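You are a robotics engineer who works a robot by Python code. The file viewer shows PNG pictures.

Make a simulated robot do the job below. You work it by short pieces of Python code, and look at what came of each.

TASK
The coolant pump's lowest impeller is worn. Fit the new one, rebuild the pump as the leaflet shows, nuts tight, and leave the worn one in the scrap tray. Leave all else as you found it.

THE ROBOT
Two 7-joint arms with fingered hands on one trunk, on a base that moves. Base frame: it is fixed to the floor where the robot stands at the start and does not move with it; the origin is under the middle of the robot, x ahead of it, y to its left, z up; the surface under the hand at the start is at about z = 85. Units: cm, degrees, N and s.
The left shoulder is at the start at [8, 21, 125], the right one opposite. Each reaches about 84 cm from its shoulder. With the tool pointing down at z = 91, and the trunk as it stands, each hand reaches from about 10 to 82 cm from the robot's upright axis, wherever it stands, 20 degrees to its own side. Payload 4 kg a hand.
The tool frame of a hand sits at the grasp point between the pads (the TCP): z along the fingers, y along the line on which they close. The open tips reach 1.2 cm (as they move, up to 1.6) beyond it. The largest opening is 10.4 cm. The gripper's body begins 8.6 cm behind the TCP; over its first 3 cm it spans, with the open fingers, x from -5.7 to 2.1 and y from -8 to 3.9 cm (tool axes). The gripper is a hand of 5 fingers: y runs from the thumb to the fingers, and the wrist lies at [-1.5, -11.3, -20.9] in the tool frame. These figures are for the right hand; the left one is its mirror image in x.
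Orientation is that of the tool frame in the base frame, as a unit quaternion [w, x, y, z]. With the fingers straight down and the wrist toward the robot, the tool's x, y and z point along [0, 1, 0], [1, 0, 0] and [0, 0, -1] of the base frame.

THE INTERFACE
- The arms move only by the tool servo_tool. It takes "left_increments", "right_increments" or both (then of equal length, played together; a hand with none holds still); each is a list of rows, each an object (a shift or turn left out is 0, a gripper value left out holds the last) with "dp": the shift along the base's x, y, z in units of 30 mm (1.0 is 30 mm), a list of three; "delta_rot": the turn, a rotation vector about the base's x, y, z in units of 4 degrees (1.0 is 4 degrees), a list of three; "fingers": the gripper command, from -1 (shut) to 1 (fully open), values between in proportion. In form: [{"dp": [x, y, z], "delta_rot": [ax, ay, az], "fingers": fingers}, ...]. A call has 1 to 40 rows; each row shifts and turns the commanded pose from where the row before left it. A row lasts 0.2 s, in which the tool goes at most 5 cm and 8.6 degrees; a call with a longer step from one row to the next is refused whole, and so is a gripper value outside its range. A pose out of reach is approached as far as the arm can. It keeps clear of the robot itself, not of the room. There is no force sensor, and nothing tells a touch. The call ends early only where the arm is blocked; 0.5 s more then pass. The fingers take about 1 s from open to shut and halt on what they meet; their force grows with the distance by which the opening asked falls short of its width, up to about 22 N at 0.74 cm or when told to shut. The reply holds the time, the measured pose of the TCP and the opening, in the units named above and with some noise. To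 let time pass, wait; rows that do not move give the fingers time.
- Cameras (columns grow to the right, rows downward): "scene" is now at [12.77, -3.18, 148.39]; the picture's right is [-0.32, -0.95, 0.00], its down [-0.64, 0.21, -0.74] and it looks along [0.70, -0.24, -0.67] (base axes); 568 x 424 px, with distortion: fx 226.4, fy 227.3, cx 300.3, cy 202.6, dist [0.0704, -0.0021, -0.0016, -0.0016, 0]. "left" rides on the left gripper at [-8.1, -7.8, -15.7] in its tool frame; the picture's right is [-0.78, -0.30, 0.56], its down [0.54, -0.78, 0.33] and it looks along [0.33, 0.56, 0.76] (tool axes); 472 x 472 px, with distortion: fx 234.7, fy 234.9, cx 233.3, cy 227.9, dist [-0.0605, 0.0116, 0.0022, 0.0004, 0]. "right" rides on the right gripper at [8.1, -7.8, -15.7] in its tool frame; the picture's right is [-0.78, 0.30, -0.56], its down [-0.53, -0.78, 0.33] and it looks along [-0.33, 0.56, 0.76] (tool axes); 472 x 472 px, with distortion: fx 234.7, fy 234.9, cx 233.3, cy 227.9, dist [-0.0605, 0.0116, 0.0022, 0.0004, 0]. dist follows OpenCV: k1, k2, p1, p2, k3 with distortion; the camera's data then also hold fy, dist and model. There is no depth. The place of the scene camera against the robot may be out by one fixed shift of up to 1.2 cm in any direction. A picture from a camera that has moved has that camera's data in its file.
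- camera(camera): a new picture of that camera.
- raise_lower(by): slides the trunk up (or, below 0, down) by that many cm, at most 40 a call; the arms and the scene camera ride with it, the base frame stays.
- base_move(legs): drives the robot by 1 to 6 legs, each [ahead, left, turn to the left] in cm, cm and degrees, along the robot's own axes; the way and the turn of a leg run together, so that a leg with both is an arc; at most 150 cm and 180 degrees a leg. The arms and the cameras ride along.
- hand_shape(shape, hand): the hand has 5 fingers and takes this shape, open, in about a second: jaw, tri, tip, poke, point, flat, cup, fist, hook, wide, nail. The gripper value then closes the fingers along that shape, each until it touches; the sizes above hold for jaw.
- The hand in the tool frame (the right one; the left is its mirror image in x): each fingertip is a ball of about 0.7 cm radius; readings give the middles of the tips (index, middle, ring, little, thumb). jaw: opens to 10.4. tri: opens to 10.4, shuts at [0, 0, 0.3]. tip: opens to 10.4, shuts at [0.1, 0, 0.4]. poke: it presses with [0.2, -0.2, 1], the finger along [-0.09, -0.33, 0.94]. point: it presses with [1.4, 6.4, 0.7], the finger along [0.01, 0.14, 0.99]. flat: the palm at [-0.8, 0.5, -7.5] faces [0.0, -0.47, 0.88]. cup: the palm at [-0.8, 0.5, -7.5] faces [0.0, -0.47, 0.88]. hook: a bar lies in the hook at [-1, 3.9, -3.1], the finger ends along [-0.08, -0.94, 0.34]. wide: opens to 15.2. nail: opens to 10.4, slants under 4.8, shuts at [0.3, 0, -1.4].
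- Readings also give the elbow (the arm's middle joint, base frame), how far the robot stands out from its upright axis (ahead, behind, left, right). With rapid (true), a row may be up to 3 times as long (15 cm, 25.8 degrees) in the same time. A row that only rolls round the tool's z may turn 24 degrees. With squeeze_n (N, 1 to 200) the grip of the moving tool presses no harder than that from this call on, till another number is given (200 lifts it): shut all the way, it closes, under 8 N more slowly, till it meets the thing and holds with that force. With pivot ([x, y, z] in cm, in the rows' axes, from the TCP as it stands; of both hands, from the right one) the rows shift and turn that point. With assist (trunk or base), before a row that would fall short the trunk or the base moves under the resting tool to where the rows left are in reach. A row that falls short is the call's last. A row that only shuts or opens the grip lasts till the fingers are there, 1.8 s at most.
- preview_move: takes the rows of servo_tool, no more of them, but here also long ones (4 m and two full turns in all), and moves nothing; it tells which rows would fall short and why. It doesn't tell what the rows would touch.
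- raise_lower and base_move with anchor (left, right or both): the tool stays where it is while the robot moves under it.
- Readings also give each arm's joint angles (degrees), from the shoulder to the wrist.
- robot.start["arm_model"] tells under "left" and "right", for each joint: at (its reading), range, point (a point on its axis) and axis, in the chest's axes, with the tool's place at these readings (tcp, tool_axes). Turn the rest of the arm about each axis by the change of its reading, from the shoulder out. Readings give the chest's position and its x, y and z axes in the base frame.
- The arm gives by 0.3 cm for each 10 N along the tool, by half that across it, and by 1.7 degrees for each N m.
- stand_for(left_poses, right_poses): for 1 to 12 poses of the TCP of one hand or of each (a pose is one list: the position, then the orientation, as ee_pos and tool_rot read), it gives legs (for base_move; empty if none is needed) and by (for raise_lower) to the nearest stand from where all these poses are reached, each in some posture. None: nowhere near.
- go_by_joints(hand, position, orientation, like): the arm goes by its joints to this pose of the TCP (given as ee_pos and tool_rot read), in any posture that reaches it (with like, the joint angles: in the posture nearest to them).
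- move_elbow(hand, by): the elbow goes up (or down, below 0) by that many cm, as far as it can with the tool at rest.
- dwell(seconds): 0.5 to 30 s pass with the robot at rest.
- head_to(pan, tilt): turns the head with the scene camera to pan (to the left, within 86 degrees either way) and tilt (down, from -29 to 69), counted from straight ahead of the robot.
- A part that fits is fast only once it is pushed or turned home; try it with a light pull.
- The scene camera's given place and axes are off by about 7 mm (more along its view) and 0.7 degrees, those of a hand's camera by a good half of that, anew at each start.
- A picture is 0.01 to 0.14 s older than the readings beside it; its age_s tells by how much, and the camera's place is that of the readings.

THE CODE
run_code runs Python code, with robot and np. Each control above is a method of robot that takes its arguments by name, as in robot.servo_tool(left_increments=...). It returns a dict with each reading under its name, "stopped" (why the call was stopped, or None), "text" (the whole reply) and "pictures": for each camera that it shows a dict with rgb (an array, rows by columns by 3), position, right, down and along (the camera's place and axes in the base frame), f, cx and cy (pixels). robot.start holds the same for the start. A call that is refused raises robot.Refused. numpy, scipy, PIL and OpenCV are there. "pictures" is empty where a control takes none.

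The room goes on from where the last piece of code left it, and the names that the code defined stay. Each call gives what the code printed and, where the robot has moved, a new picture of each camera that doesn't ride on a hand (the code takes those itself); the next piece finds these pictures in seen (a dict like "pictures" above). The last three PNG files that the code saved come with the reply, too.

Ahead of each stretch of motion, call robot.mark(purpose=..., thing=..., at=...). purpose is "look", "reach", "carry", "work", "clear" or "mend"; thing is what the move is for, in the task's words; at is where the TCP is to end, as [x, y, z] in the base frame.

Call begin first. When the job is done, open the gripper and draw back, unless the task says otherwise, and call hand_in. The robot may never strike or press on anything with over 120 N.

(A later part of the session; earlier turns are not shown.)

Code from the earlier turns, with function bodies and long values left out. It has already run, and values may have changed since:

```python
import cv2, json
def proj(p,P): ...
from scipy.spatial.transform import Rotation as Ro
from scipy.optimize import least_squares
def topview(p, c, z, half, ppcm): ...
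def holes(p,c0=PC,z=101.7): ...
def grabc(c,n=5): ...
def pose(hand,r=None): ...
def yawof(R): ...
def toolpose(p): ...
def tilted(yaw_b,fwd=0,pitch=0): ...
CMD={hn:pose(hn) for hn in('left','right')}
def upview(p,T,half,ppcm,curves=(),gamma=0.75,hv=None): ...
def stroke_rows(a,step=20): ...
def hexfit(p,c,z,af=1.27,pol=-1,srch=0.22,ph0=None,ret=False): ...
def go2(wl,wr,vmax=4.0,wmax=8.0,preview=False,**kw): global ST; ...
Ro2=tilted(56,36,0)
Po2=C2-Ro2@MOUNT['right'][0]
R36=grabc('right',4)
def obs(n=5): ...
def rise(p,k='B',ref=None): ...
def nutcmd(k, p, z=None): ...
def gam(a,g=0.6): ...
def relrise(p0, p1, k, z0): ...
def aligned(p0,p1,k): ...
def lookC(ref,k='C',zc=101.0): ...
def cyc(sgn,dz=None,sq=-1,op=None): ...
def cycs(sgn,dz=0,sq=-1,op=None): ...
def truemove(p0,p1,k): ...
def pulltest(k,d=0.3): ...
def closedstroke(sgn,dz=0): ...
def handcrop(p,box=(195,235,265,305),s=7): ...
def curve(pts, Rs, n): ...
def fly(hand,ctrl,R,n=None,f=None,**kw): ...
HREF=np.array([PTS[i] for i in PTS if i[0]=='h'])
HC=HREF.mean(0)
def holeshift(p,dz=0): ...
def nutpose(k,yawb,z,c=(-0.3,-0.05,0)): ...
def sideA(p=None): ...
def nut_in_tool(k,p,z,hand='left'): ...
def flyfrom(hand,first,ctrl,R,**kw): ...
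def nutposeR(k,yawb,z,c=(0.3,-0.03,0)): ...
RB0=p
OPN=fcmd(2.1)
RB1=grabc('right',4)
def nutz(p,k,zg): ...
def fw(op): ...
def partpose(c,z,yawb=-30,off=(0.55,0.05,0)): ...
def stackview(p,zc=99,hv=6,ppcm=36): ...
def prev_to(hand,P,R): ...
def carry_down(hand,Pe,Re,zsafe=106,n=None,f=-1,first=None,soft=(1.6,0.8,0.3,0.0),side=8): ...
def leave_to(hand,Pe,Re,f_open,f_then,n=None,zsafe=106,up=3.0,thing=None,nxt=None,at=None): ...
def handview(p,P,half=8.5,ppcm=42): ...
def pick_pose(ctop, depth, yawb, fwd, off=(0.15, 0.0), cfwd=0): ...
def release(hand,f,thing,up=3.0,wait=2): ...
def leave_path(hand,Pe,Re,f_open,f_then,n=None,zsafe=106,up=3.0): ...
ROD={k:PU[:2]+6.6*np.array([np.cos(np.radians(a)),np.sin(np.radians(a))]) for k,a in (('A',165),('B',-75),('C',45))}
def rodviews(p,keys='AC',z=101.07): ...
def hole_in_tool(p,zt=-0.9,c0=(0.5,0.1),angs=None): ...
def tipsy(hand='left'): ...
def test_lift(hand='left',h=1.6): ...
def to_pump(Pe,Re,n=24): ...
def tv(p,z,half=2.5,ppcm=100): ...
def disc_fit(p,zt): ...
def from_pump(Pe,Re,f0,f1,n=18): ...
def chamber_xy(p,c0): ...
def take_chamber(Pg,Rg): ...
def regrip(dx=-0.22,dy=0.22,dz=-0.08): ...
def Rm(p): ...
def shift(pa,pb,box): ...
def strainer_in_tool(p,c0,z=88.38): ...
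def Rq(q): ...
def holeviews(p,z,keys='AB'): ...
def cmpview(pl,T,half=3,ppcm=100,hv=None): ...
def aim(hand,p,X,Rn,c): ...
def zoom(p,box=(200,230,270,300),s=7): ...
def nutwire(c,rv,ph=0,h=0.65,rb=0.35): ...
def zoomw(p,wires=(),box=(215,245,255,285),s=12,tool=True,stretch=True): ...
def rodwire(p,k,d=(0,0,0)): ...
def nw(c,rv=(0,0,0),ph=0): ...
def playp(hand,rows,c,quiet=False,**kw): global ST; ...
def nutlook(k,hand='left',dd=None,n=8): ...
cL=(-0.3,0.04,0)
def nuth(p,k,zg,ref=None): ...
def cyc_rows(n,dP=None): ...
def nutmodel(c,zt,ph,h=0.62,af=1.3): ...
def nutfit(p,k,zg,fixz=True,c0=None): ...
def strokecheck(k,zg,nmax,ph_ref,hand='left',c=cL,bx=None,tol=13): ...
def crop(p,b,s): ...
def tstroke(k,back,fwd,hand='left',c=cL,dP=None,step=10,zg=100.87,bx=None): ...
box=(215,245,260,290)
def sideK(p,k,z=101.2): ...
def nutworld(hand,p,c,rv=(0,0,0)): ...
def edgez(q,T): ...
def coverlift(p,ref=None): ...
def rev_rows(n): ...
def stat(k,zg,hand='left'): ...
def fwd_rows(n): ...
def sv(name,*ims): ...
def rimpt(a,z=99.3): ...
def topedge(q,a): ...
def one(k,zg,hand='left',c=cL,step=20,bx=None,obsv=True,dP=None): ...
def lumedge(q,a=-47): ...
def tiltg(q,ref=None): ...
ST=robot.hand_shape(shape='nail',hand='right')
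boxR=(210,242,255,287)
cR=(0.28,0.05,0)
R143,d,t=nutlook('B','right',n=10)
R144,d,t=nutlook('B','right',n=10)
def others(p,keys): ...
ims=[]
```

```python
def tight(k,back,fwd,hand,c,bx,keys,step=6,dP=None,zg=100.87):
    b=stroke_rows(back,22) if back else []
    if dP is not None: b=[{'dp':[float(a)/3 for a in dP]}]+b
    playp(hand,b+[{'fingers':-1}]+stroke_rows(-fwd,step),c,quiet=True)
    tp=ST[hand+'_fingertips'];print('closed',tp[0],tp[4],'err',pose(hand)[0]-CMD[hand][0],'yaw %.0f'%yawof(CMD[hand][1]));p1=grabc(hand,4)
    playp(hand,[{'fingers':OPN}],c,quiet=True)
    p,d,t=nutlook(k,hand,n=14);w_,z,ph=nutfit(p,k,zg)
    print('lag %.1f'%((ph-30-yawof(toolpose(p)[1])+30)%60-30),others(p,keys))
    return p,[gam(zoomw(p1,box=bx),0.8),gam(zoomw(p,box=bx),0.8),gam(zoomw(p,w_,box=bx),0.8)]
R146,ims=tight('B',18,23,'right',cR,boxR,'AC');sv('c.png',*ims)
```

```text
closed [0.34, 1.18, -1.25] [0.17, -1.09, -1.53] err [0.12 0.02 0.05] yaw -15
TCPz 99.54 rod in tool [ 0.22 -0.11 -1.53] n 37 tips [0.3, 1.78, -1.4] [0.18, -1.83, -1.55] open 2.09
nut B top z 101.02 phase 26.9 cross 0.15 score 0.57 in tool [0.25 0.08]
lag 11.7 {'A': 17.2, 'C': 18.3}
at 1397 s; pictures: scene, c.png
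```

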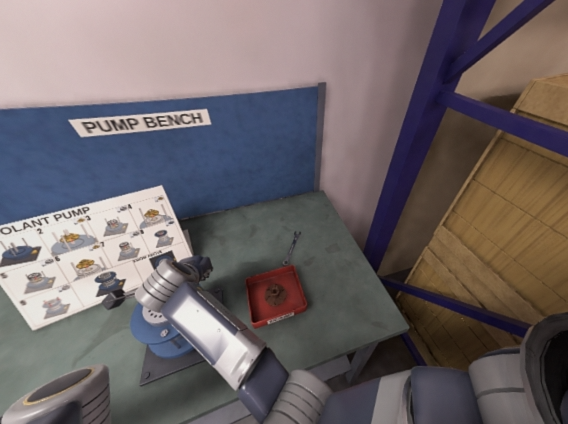

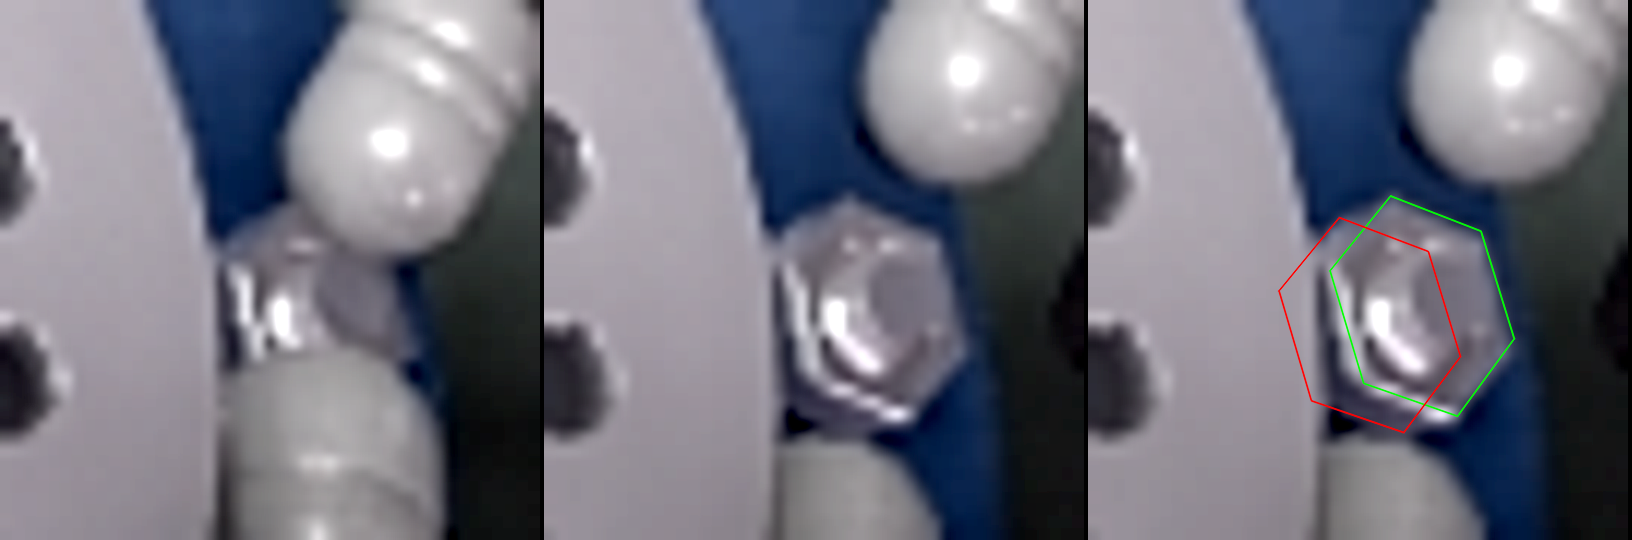

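```python
def covertilt(p,ret=False):
    H=holes(p,HC,HC[2]);sh=np.zeros(3)
    for it in range(3):
        D=np.linalg.norm((H-sh)[:,None]-HREF[None],axis=2);j=D.argmin(1);ok=D.min(1)<0.5;sh=np.median(H[ok]-HREF[j[ok]],0)
    uv=proj(p,H[ok]);X=HREF[j[ok]];c=HREF.mean(0)
    def res(x): return (proj(p,(X-c)@Ro.from_rotvec(np.radians(x[:3])).as_matrix().T+c+x[3:])-uv).ravel()
    f=least_squares(res,np.r_[0,0,0,sh],loss='soft_l1',f_scale=0.2);Rr=Ro.from_rotvec(np.radians(f.x[:3])).as_matrix()
    hs={k:round(float((Rr@(np.r_[ROD[k],c[2]]-c))[2]),3) for k in 'ABC'}
    return f.x.round(2),hs,round(float(np.std(f.fun)),2),int(ok.sum())
for n_ in ('L119','L139','L141','L145','L148','L149','R136','R137','R138','R139','R140','R141','R142','R143','R144','R145','R146','RB0','RB1'):
    try:print(n_,*covertilt(globals()[n_]))
    except Exception as e:print(n_,e)
```

```text
L119 [-0.44  0.01 -0.03 -0.02  0.02 -0.  ] {'A': -0.012, 'B': 0.049, 'C': -0.036} 0.19 37
L139 [-3.53  3.41  0.11  0.07  0.26  0.41] {'A': 0.275, 'B': 0.291, 'C': -0.563} 0.07 37
L141 [-3.02  2.58  0.1   0.14  0.23  0.25] {'A': 0.198, 'B': 0.26, 'C': -0.455} 0.07 37
L145 [-0.23  0.33 -0.59 -0.14 -0.14 -0.06] {'A': 0.03, 'B': 0.016, 'C': -0.045} 0.09 37
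L148 [-0.26  0.29  0.16  0.07 -0.05  0.05] {'A': 0.025, 'B': 0.02, 'C': -0.044} 0.14 37
L149 [-0.18  0.25  0.01  0.07 -0.15  0.08] {'A': 0.023, 'B': 0.012, 'C': -0.035} 0.11 37
R136 [-0.11 -0.41 -0.    0.19 -0.04  0.09] {'A': -0.048, 'B': 0.024, 'C': 0.025} 0.06 37
R137 [-0.2  -0.34 -0.03  0.13 -0.09  0.12] {'A': -0.044, 'B': 0.032, 'C': 0.011} 0.06 37
R138 [-0.18 -0.32  0.02  0.31 -0.04  0.01] {'A': -0.041, 'B': 0.03, 'C': 0.011} 0.06 37
R139 [-0.02 -0.82  0.07  0.04  0.05 -0.01] {'A': -0.092, 'B': 0.027, 'C': 0.065} 0.09 37
R140 [-0.1  -0.73  0.57  0.11 -0.03  0.11] {'A': -0.084, 'B': 0.033, 'C': 0.051} 0.09 37
R141 [-0.03 -0.51  0.43 -0.07  0.19  0.15] {'A': -0.058, 'B': 0.019, 'C': 0.04} 0.09 37
R142 [-0.   -0.6  -0.06 -0.02  0.12 -0.04] {'A': -0.067, 'B': 0.018, 'C': 0.049} 0.09 37
R143 [ 0.08 -0.6  -0.01  0.09  0.08  0.04] {'A': -0.064, 'B': 0.009, 'C': 0.055} 0.08 37
R144 [ 0.1  -0.59  0.09 -0.    0.24  0.06] {'A': -0.062, 'B': 0.006, 'C': 0.056} 0.11 37
R145 [ 0.06 -0.5  -0.01  0.06  0.12  0.12] {'A': -0.053, 'B': 0.008, 'C': 0.045} 0.1 37
R146 [ 0.11 -0.33 -0.02  0.08  0.16  0.08] {'A': -0.033, 'B': -0.003, 'C': 0.036} 0.1 37
RB0 [-0.1  -0.3  -0.06  0.12 -0.15  0.07] {'A': -0.036, 'B': 0.02, 'C': 0.016} 0.07 37
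RB1 [-0.05 -0.08  0.05  0.1  -0.15 -0.01] {'A': -0.01, 'B': 0.008, 'C': 0.003} 0.06 37
at 1397 s; pictures: none, as the robot has not moved
```

```python
def nutgrid(lst,half=1.1,pp=190):
    ims=[]
    for n_,k in lst:
        p=globals()[n_];T=np.r_[ROD[k],100.8]+holeshift(p)[0]*[1,1,0];v=T-p['position'];el=np.degrees(np.arctan2(-v[2],np.linalg.norm(v[:2])))
        a=upview(p,T,half,pp,gamma=0.8).copy();cv2.putText(a,'%s %s el%.0f d%.0f'%(n_,k,el,np.linalg.norm(v)),(4,18),0,0.6,(0,255,0),2);ims.append(a)
    while len(ims)%4:ims.append(ims[0]*0)
    return np.vstack([np.hstack(ims[i:i+4]) for i in range(0,len(ims),4)])
sv('a.png',nutgrid([('RB0','B'),('RB1','B'),('R144','B'),('R146','B'),('R136','A'),('R146','A'),('R139','C'),('R146','C')]))
```

```text
at 1397 s; pictures: a.png
```

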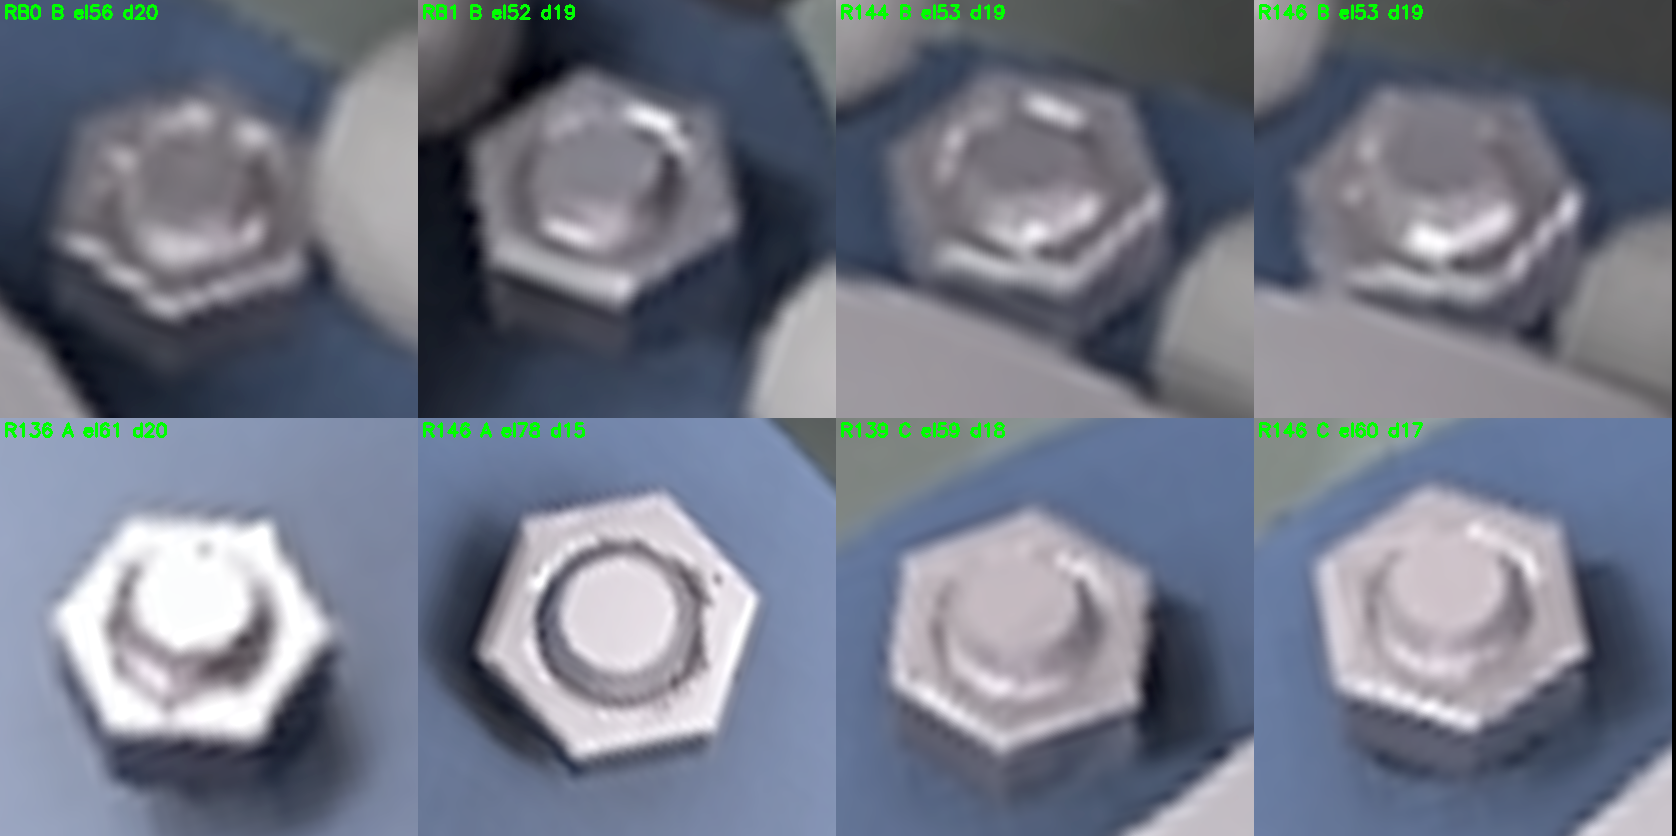

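```python
R147,ims=tight('B',65,40,'right',cR,boxR,'A',step=8);print(covertilt(R147));sv('b.png',*ims)
```

```text
closed [0.36, 1.1, -1.17] [0.16, -1.29, -1.47] err [0.23 0.08 0.06] yaw 10
TCPz 99.37 rod in tool [ 0.27 -0.22 -1.7 ] n 37 tips [0.22, 1.77, -1.39] [0.29, -1.75, -1.54] open 2.13
nut B top z 101.03 phase 0.4 cross 0.19 score 0.83 in tool [ 0.31 -0.  ]
lag 20.2 {'A': 18.7}
(array([ 0.22, -0.41,  0.08,  0.06,  0.07, -0.09]), {'A': -0.039, 'B': -0.013, 'C': 0.052}, 0.08, 37)
at 1401 s; pictures: scene, b.png
```

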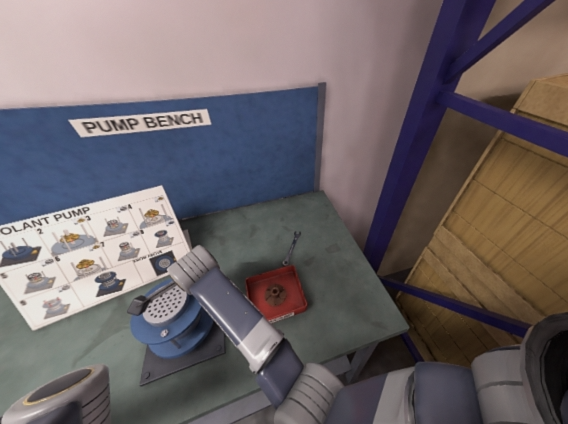

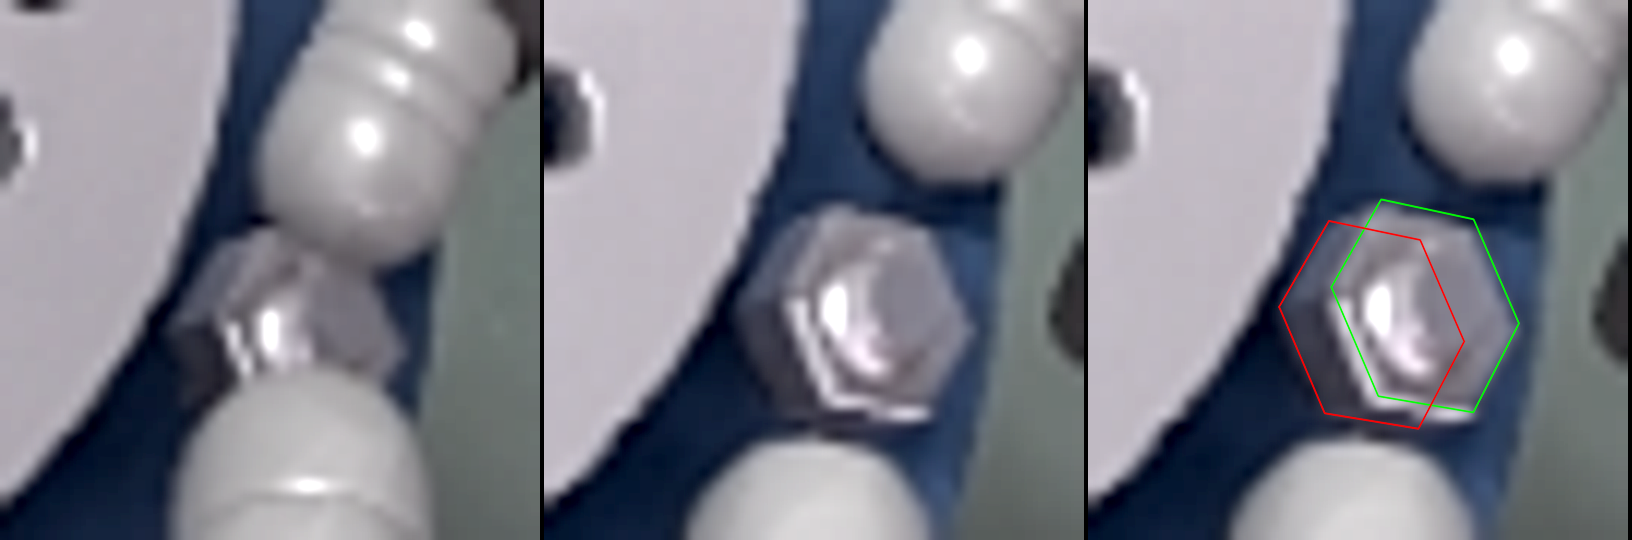

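```python
R=CMD['right'][1]
R148,ims=tight('B',20,38,'right',cR,boxR,'AC',step=8,dP=R@np.array([0,-0.08,0]));print(covertilt(R148));sv('c.png',*ims)
```

```text
closed [0.27, 1.33, -1.36] [0.08, -1.08, -1.46] err [ 0.05 -0.07  0.13] yaw -8
TCPz 99.47 rod in tool [ 0.23  0.05 -1.6 ] n 37 tips [0.14, 1.82, -1.36] [0.08, -1.8, -1.51] open 2.07
nut B top z 100.92 phase 0.9 cross 0.15 score 0.59 in tool [0.31 0.18]
lag -21.0 {'A': 18.9, 'C': 16.7}
(array([ 0.32, -0.43, -0.01, -0.02, -0.08,  0.01]), {'A': -0.038, 'B': -0.023, 'C': 0.061}, 0.08, 37)
at 1405 s; pictures: scene, c.png
```

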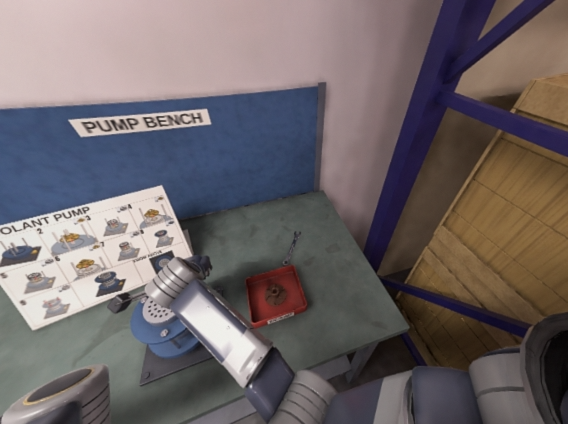

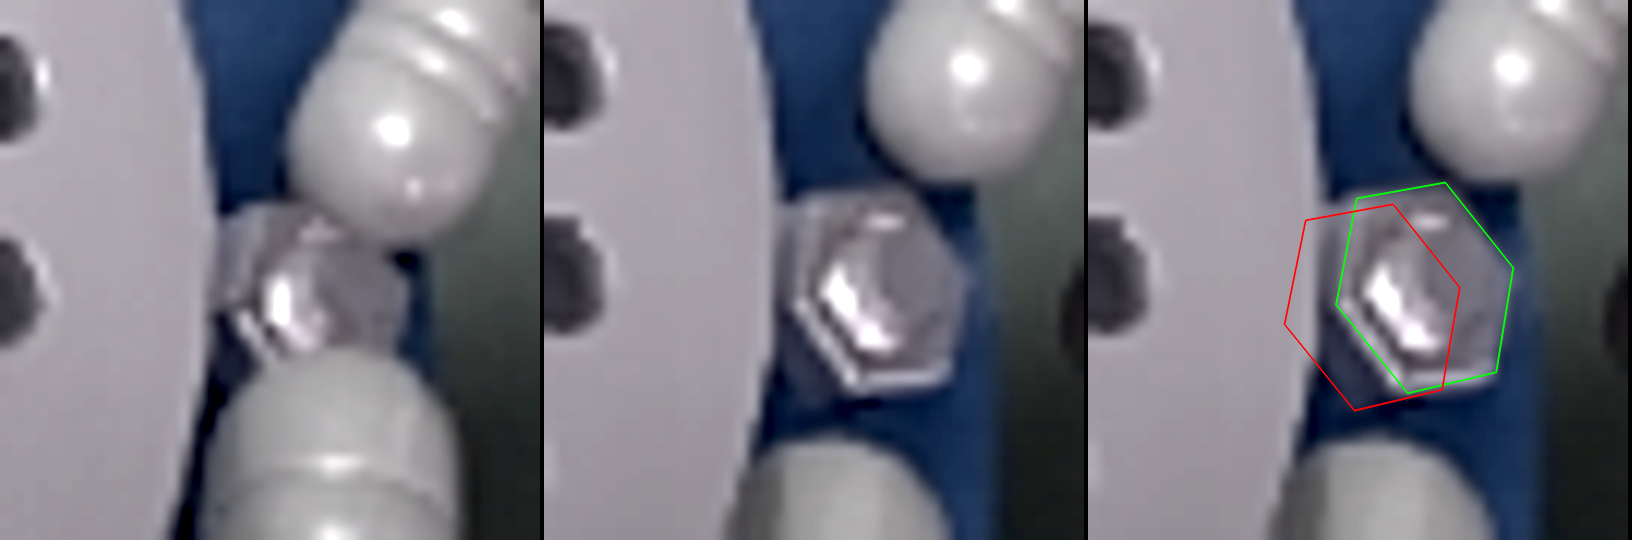

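```python
P,R=CMD['right']
wr=flyfrom('right',[(P+[0,0,1.0],R,OPN),(P+[0,0,2.6],R,OPN)],[P*[1,1,0]+[0,-3,105],Po2+[0,1,4],Po2],Ro2,n=11,f=OPN)
print([x[0].round(1).tolist() for x in wr])
phC=17.0;yC=phC-30-15+0   # flats at world -13 and -73
XC=np.array([82.57,-1.26,0]);Rn=tilted(-3);Pe=XC-Rn@np.array(cL)+[0,0,100.9]
P,R=CMD['left']
wl=[(P,R,OPN)]*3+fly('left',[P+[2,-10,3],Pe+[0,3,7],Pe+[0,0,1.2]],Rn,n=13,f=OPN)+[(Pe+[0,0,0.5],Rn,OPN),(Pe,Rn,OPN)]
print([x[0].round(1).tolist() for x in wl])
go2(wl,wr,preview=True)
```

```text
[[79.3, -12.5, 100.5], [79.3, -12.5, 102.1], [79.3, -13.0, 102.5], [79.2, -13.9, 103.0], [78.9, -15.4, 103.5], [78.5, -17.4, 103.7], [77.9, -19.6, 103.7], [77.3, -22.0, 103.4], [76.7, -24.1, 102.8], [76.2, -25.7, 102.1], [76.0, -26.8, 101.2], [75.8, -27.4, 100.5], [75.8, -27.6, 99.9]]
[[71.0, 31.0, 104.0], [71.0, 31.0, 104.0], [71.0, 31.0, 104.0], [71.3, 29.7, 104.4], [71.8, 27.8, 104.8], [72.6, 25.1, 105.3], [73.8, 21.9, 105.8], [75.2, 18.2, 106.2], [76.8, 14.3, 106.4], [78.3, 10.5, 106.3], [79.8, 7.0, 105.9], [81.0, 4.1, 105.3], [81.8, 1.9, 104.5], [82.4, 0.4, 103.6], [82.6, -0.5, 102.8], [82.6, -1.0, 102.1], [82.6, -1.0, 101.4], [82.6, -1.0, 100.9]]
20 every row is in reach
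left fingertips at the last pose, as now bent (base frame): [[84.2, -1.8, 102.3], [82.5, 0.0, 105.7], [82.7, 1.7, 106.4], [82.9, 2.7, 107.1], [80.8, -0.7, 102.4]]
right fingertips at the last pose, as now bent (base frame): [[76.2, -27.1, 102.1], [73.9, -30.4, 103.7], [74.5, -32.1, 104.1], [75.0, -33.3, 104.6], [74.0, -29.1, 100.1]]
at 1405 s; pictures: scene
```

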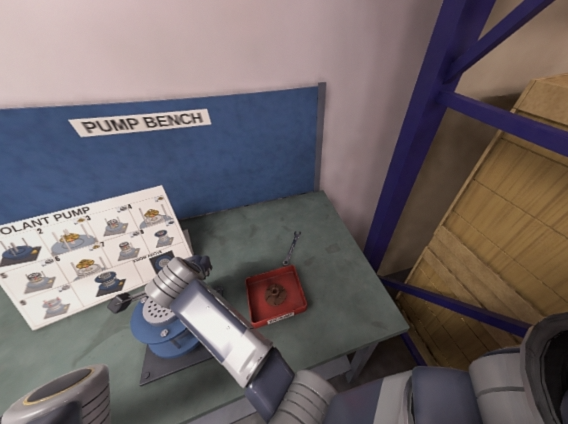

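```python
robot.mark(purpose='reach',thing='first nut, final tightening',at=[82.6,-1.0,99.62])
go2([wl[0]]*2+wl,wr)
L151,d,t=nutlook('C',n=12);w_,z,ph=nutfit(L151,'C',100.85);print(others(L151,'AB'),covertilt(L151))
R149=obs(10);print(tiltg(R149))
sv('a.png',L151['rgb'],gam(zoomw(L151,w_,box=box),0.7),gam(zoomw(L151,rodwire(L151,'C',d),box=box),0.7))
sv('b.png',upview(R36,[77.77,-5.86,97],11,40,hv=8),upview(R149,[77.77,-5.86,97],11,40,hv=8))
sv('c.png',*[upview(p,np.r_[ROD[k],101.0],1.8,130,gamma=0.7) for k in 'AB' for p in (R36,R149)])
```

```text
left t 1411.1 P [ 82.61  -0.91 100.96] err [-0.01  0.05  0.06] yaw -18.0 rerr [0.09 0.07 0.02] open 2.16 q [-41.6, 40.0, 78.5, 97.5, -13.1, -77.9, -47.9]  
right t 1411.1 P [ 75.91 -27.76  99.89] err [ 0.09 -0.12  0.01] yaw 40.9 rerr [0.28 0.11 0.12] open 2.1 q [-26.6, 10.9, 30.3, 82.9, 63.7, -61.0, -77.3]  
TCPz 100.95 rod in tool [-0.33 -0.09 -0.11] n 37 tips [-0.19, 1.86, -1.42] [-0.27, -1.87, -1.49] open 2.16
nut C top z 101.05 phase 20.3 cross -0.08 score 0.69 in tool [-0.29  0.06]
{'A': 18.8, 'B': 57.8} (array([-0.39, -0.15, -0.12, -0.23, -0.19,  0.05]), {'A': -0.028, 'B': 0.048, 'C': -0.019}, 0.13, 37)
[-0.383, -0.234, -0.152, -0.17]
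at 1411 s; pictures: scene, a.png, b.png, c.png
```

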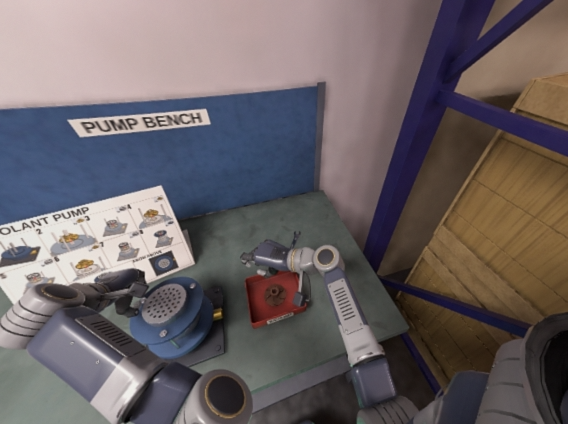

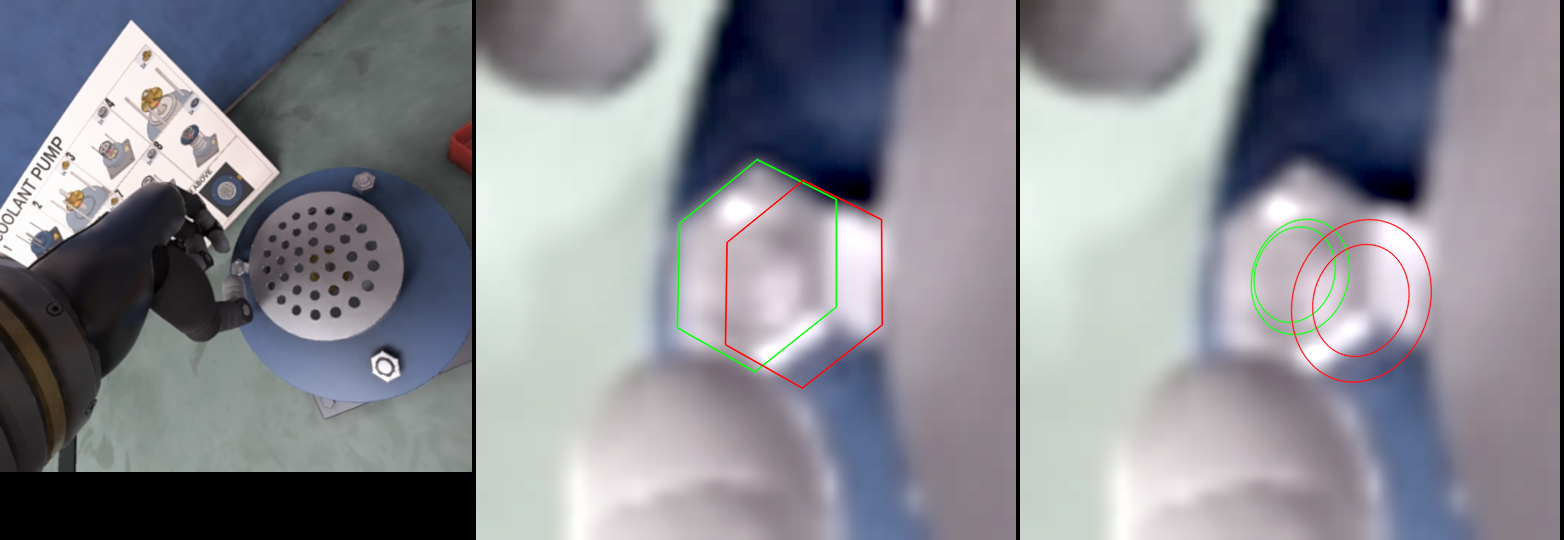

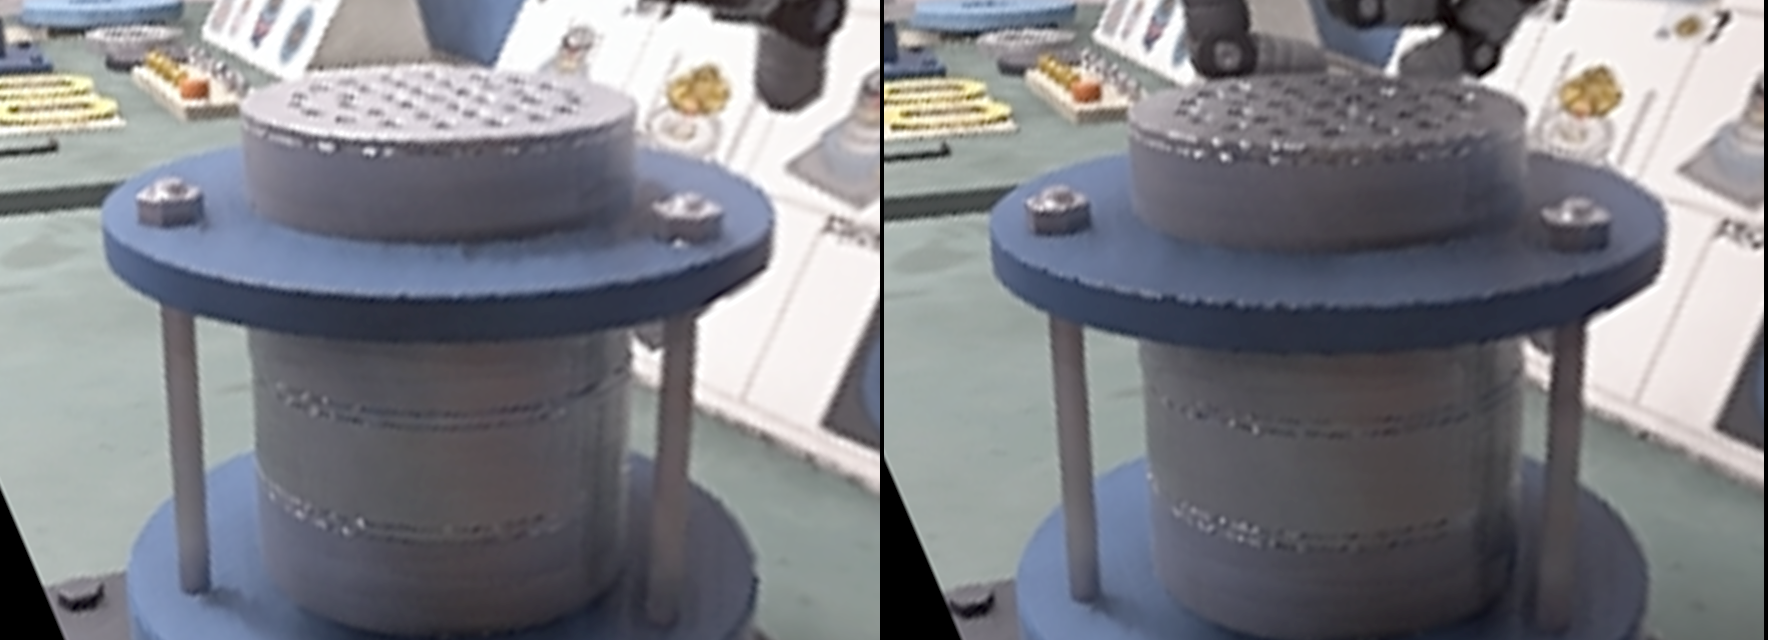

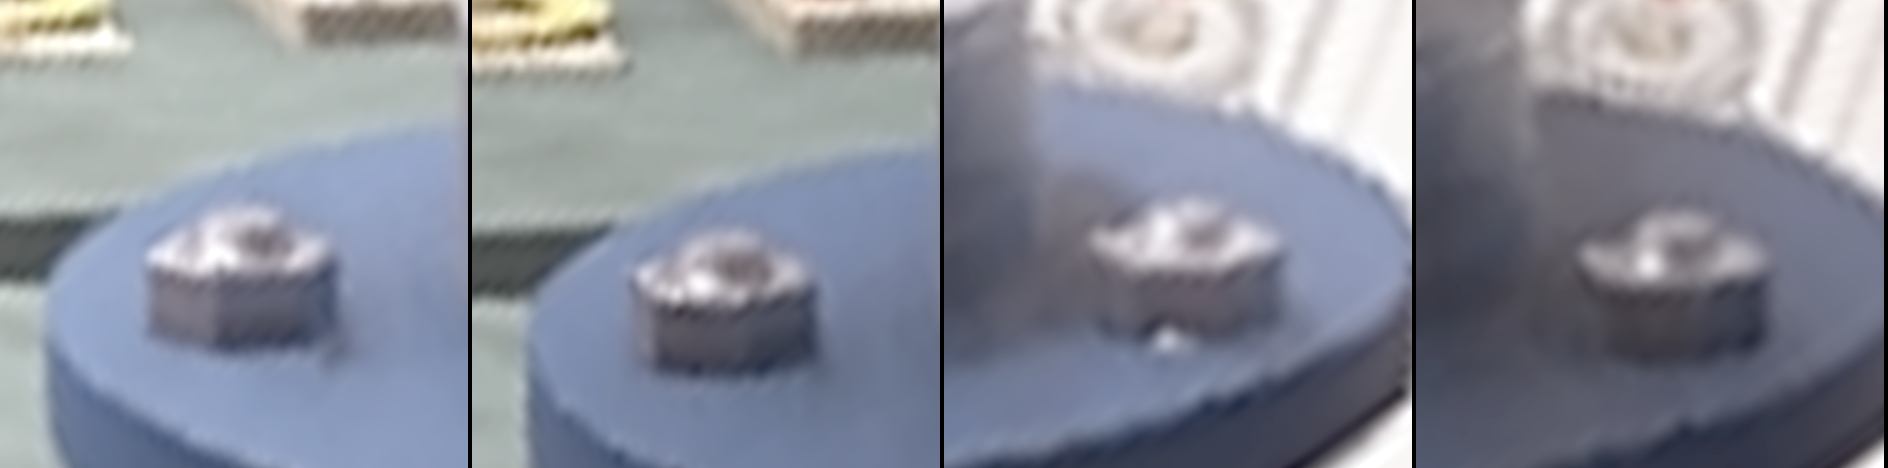

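```python
robot.mark(purpose='work',thing='first nut, final tightening',at=[82.7,-1.1,99.62])
P,R=CMD['left'];dP=R@np.array([-0.01,-0.06,0])+[0,0,99.63-P[2]]
playp('left',[{'dp':[float(a) for a in dP*[1,1,0.45]/3]},{'dp':[0,0,float(dP[2]*0.35/3)]},{'dp':[0,0,float(dP[2]*0.2/3)]}],cL,quiet=True)
R149b=obs(6)
L152,ims=tight('C',0,45,'left',cL,box,'A',step=9);print(covertilt(L152),tiltg(obs(6),R149b));sv('a.png',*ims)
```

```text
closed [-0.28, 1.05, -1.28] [-0.33, -1.22, -1.48] err [-0.12  0.02  0.16] yaw -63
TCPz 99.72 rod in tool [-0.38  0.16 -1.35] n 37 tips [-0.15, 1.83, -1.41] [-0.31, -1.83, -1.5] open 2.13
nut C top z 100.98 phase 34.0 cross 0.02 score 0.75 in tool [-0.3   0.21]
lag 7.1 {'A': 17.9}
(array([ 0.48, -0.25,  0.29, -0.2 ,  0.06,  0.03]), {'A': -0.014, 'B': -0.046, 'C': 0.059}, 0.15, 37) [0.0, -0.002, -0.021, -0.021]
at 1416 s; pictures: scene, a.png
```

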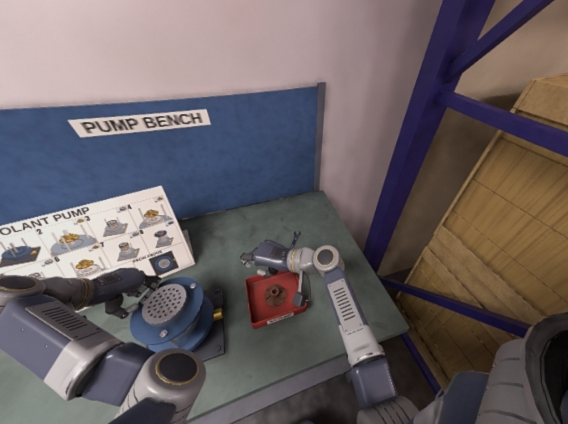

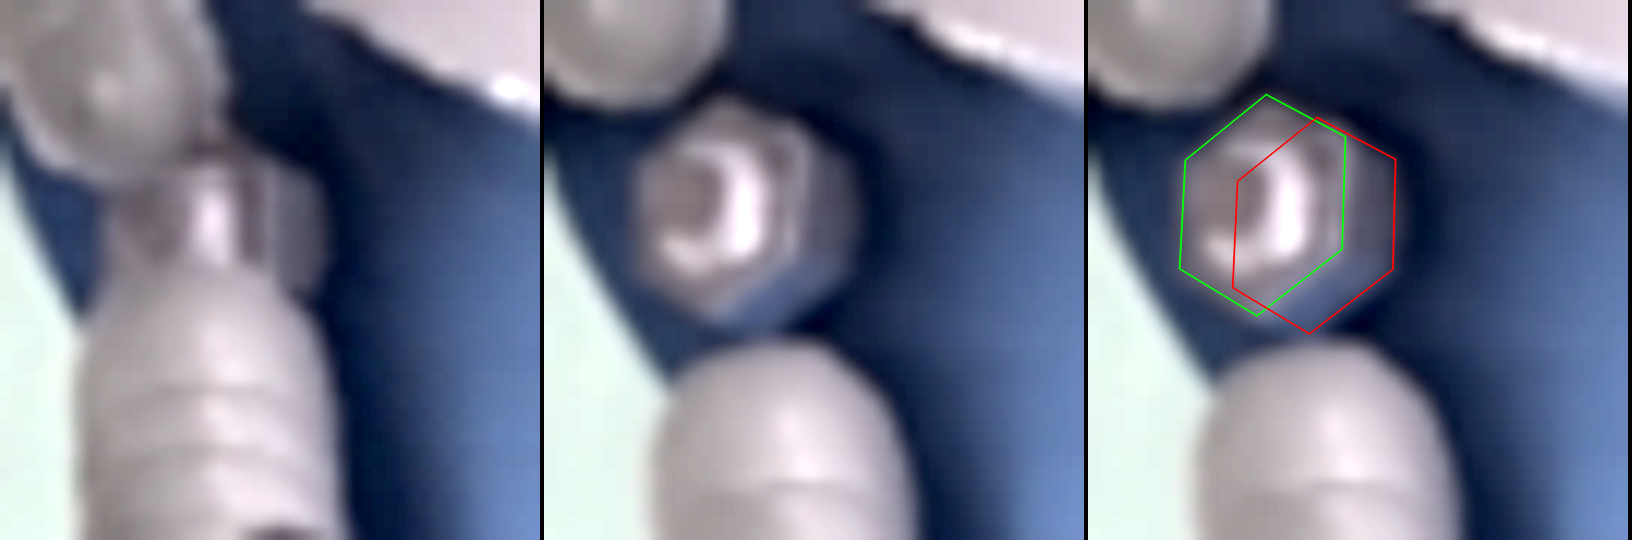

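```python
R=CMD['left'][1]
L153,ims=tight('C',0,20,'left',cL,box,'A',step=7,dP=R@np.array([-0.03,0.08,0])+[0,0,-0.05]);print(tiltg(obs(6),R149b))
L154,ims2=tight('C',63,50,'left',cL,box,'A',step=9);print(tiltg(obs(6),R149b));sv('b.png',ims[2],*ims2)
```

```text
closed [-0.39, 0.9, -1.49] [-0.45, -0.89, -1.56] err [0.07 0.12 0.21] yaw -83
TCPz 99.60 rod in tool [-0.44  0.06 -1.47] n 37 tips [-0.26, 1.78, -1.39] [-0.28, -1.83, -1.49] open 2.01
nut C top z 100.99 phase 12.1 cross 0.03 score 0.72 in tool [-0.36  0.11]
lag 4.8 {'A': 18.3}
[-0.027, -0.015, -0.039, -0.037]
closed [-0.38, 1.15, -1.3] [-0.28, -1.26, -1.55] err [-0.12  0.08  0.09] yaw -70
TCPz 99.44 rod in tool [-0.37 -0.16 -1.63] n 37 tips [-0.33, 1.82, -1.4] [-0.16, -1.75, -1.52] open 2.09
nut C top z 101.01 phase 28.6 cross -0.04 score 0.66 in tool [-0.32 -0.05]
lag 8.6 {'A': 19.1}
[0.012, 0.001, -0.066, -0.037]
at 1425 s; pictures: scene, b.png
```

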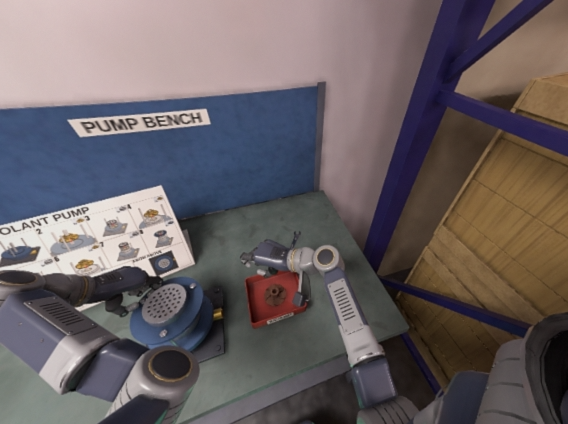

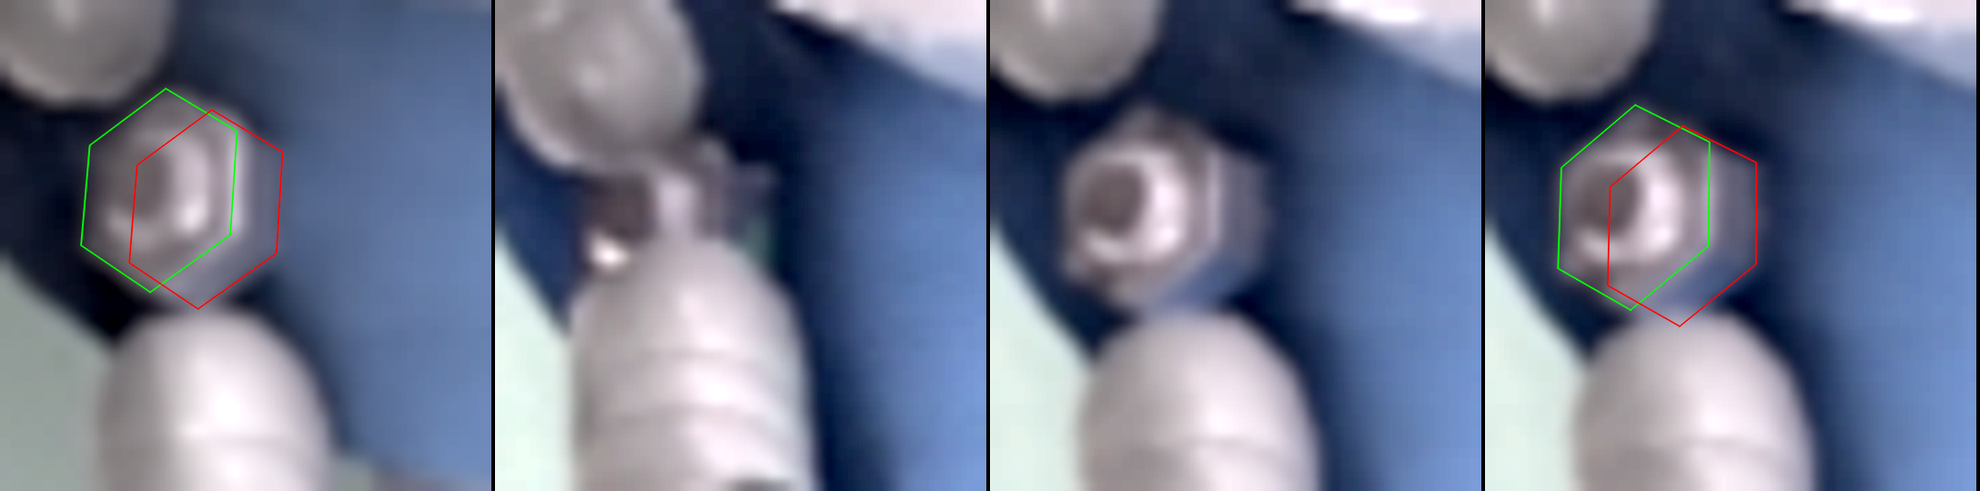

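```python
R=CMD['left'][1]
L155,ims=tight('C',50,62,'left',cL,box,'A',step=9);print(tiltg(obs(6),R149b));sv('c.png',*ims)
```

```text
closed [-0.27, 1.14, -1.3] [-0.49, -1.2, -1.53] err [ 0.08  0.11 -0.05] yaw -82
TCPz 99.42 rod in tool [-0.39 -0.1  -1.65] n 37 tips [-0.2, 1.82, -1.35] [-0.21, -1.76, -1.51] open 2.13
nut C top z 101.04 phase 12.0 cross -0.00 score 0.74 in tool [-0.3  -0.01]
lag 4.0 {'A': 19.0}
[-0.016, -0.015, -0.051, -0.041]
at 1429 s; pictures: scene, c.png
```

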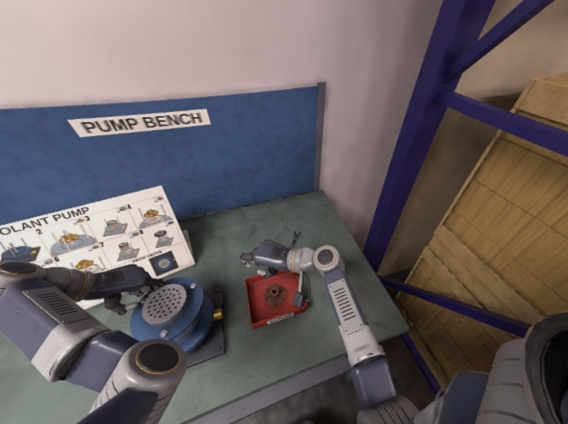

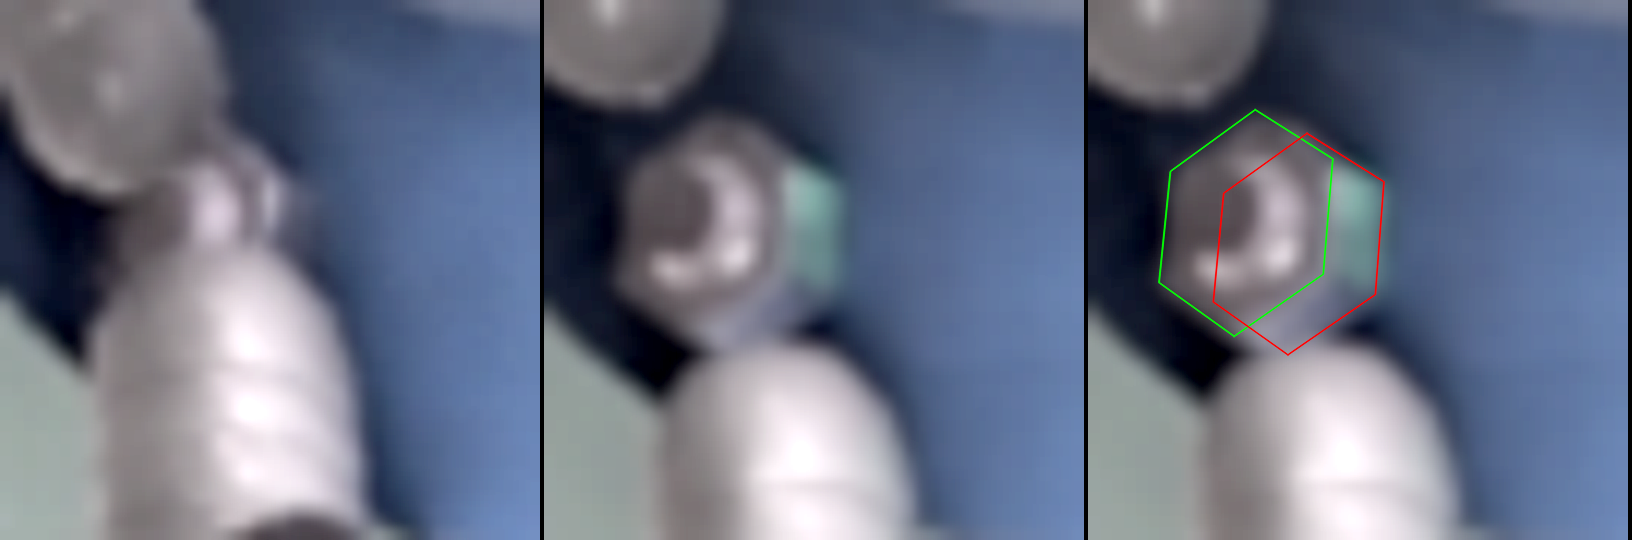

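```python
L156,ims=tight('C',63,42,'left',cL,box,'A',step=8);print(tiltg(obs(6),R149b),covertilt(L156));sv('a.png',*ims)
```

```text
closed [-0.24, 1.08, -1.32] [-0.61, -1.33, -1.55] err [-0.11  0.16  0.08] yaw -61
TCPz 99.65 rod in tool [-0.26 -0.06 -1.42] n 37 tips [-0.34, 1.78, -1.4] [-0.25, -1.94, -1.46] open 2.17
nut C top z 100.98 phase 56.8 cross 0.05 score 0.62 in tool [-0.17 -0.04]
lag 27.8 {'A': 19.1}
[0.001, 0.006, 0.008, -0.038] (array([ 0.31, -0.25,  0.2 , -0.21,  0.01,  0.03]), {'A': -0.019, 'B': -0.027, 'C': 0.046}, 0.13, 37)
at 1434 s; pictures: scene, a.png
```

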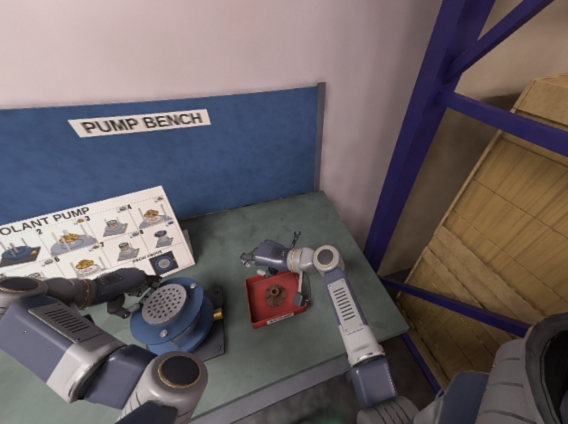

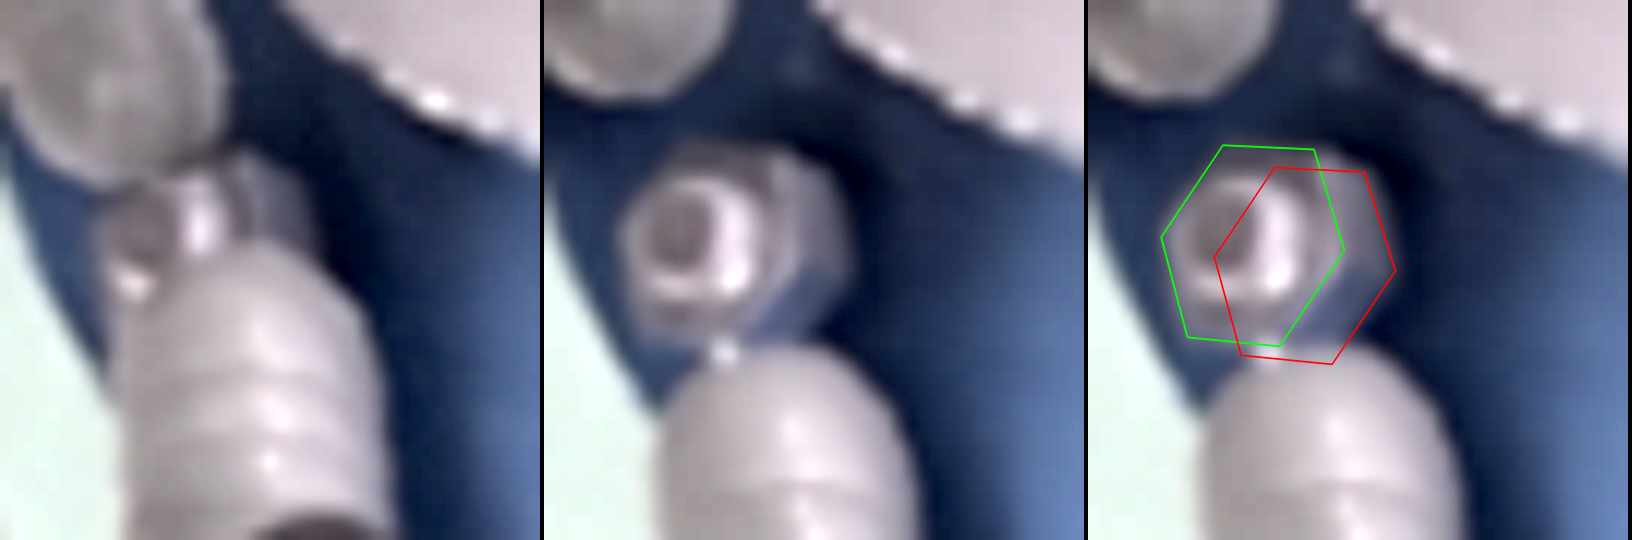

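```python
R=CMD['left'][1]
L157,ims=tight('C',28,36,'left',cL,box,'A',step=6,dP=R@np.array([0.05,-0.04,0]));print(tiltg(obs(6),R149b),covertilt(L157));sv('b.png',*ims)
```

```text
closed [-0.31, 1.11, -1.26] [-0.59, -1.38, -1.47] err [0.   0.04 0.11] yaw -69
TCPz 99.51 rod in tool [-0.25 -0.01 -1.55] n 37 tips [-0.12, 1.81, -1.4] [-0.3, -1.75, -1.54] open 2.16
nut C top z 101.01 phase 43.4 cross 0.02 score 0.66 in tool [-0.16  0.05]
lag 22.4 {'A': 20.0}
[0.002, 0.021, 0.013, -0.011] (array([ 0.41, -0.02,  0.13, -0.26, -0.02, -0.02]), {'A': 0.009, 'B': -0.045, 'C': 0.036}, 0.16, 37)
at 1439 s; pictures: scene, b.png
```

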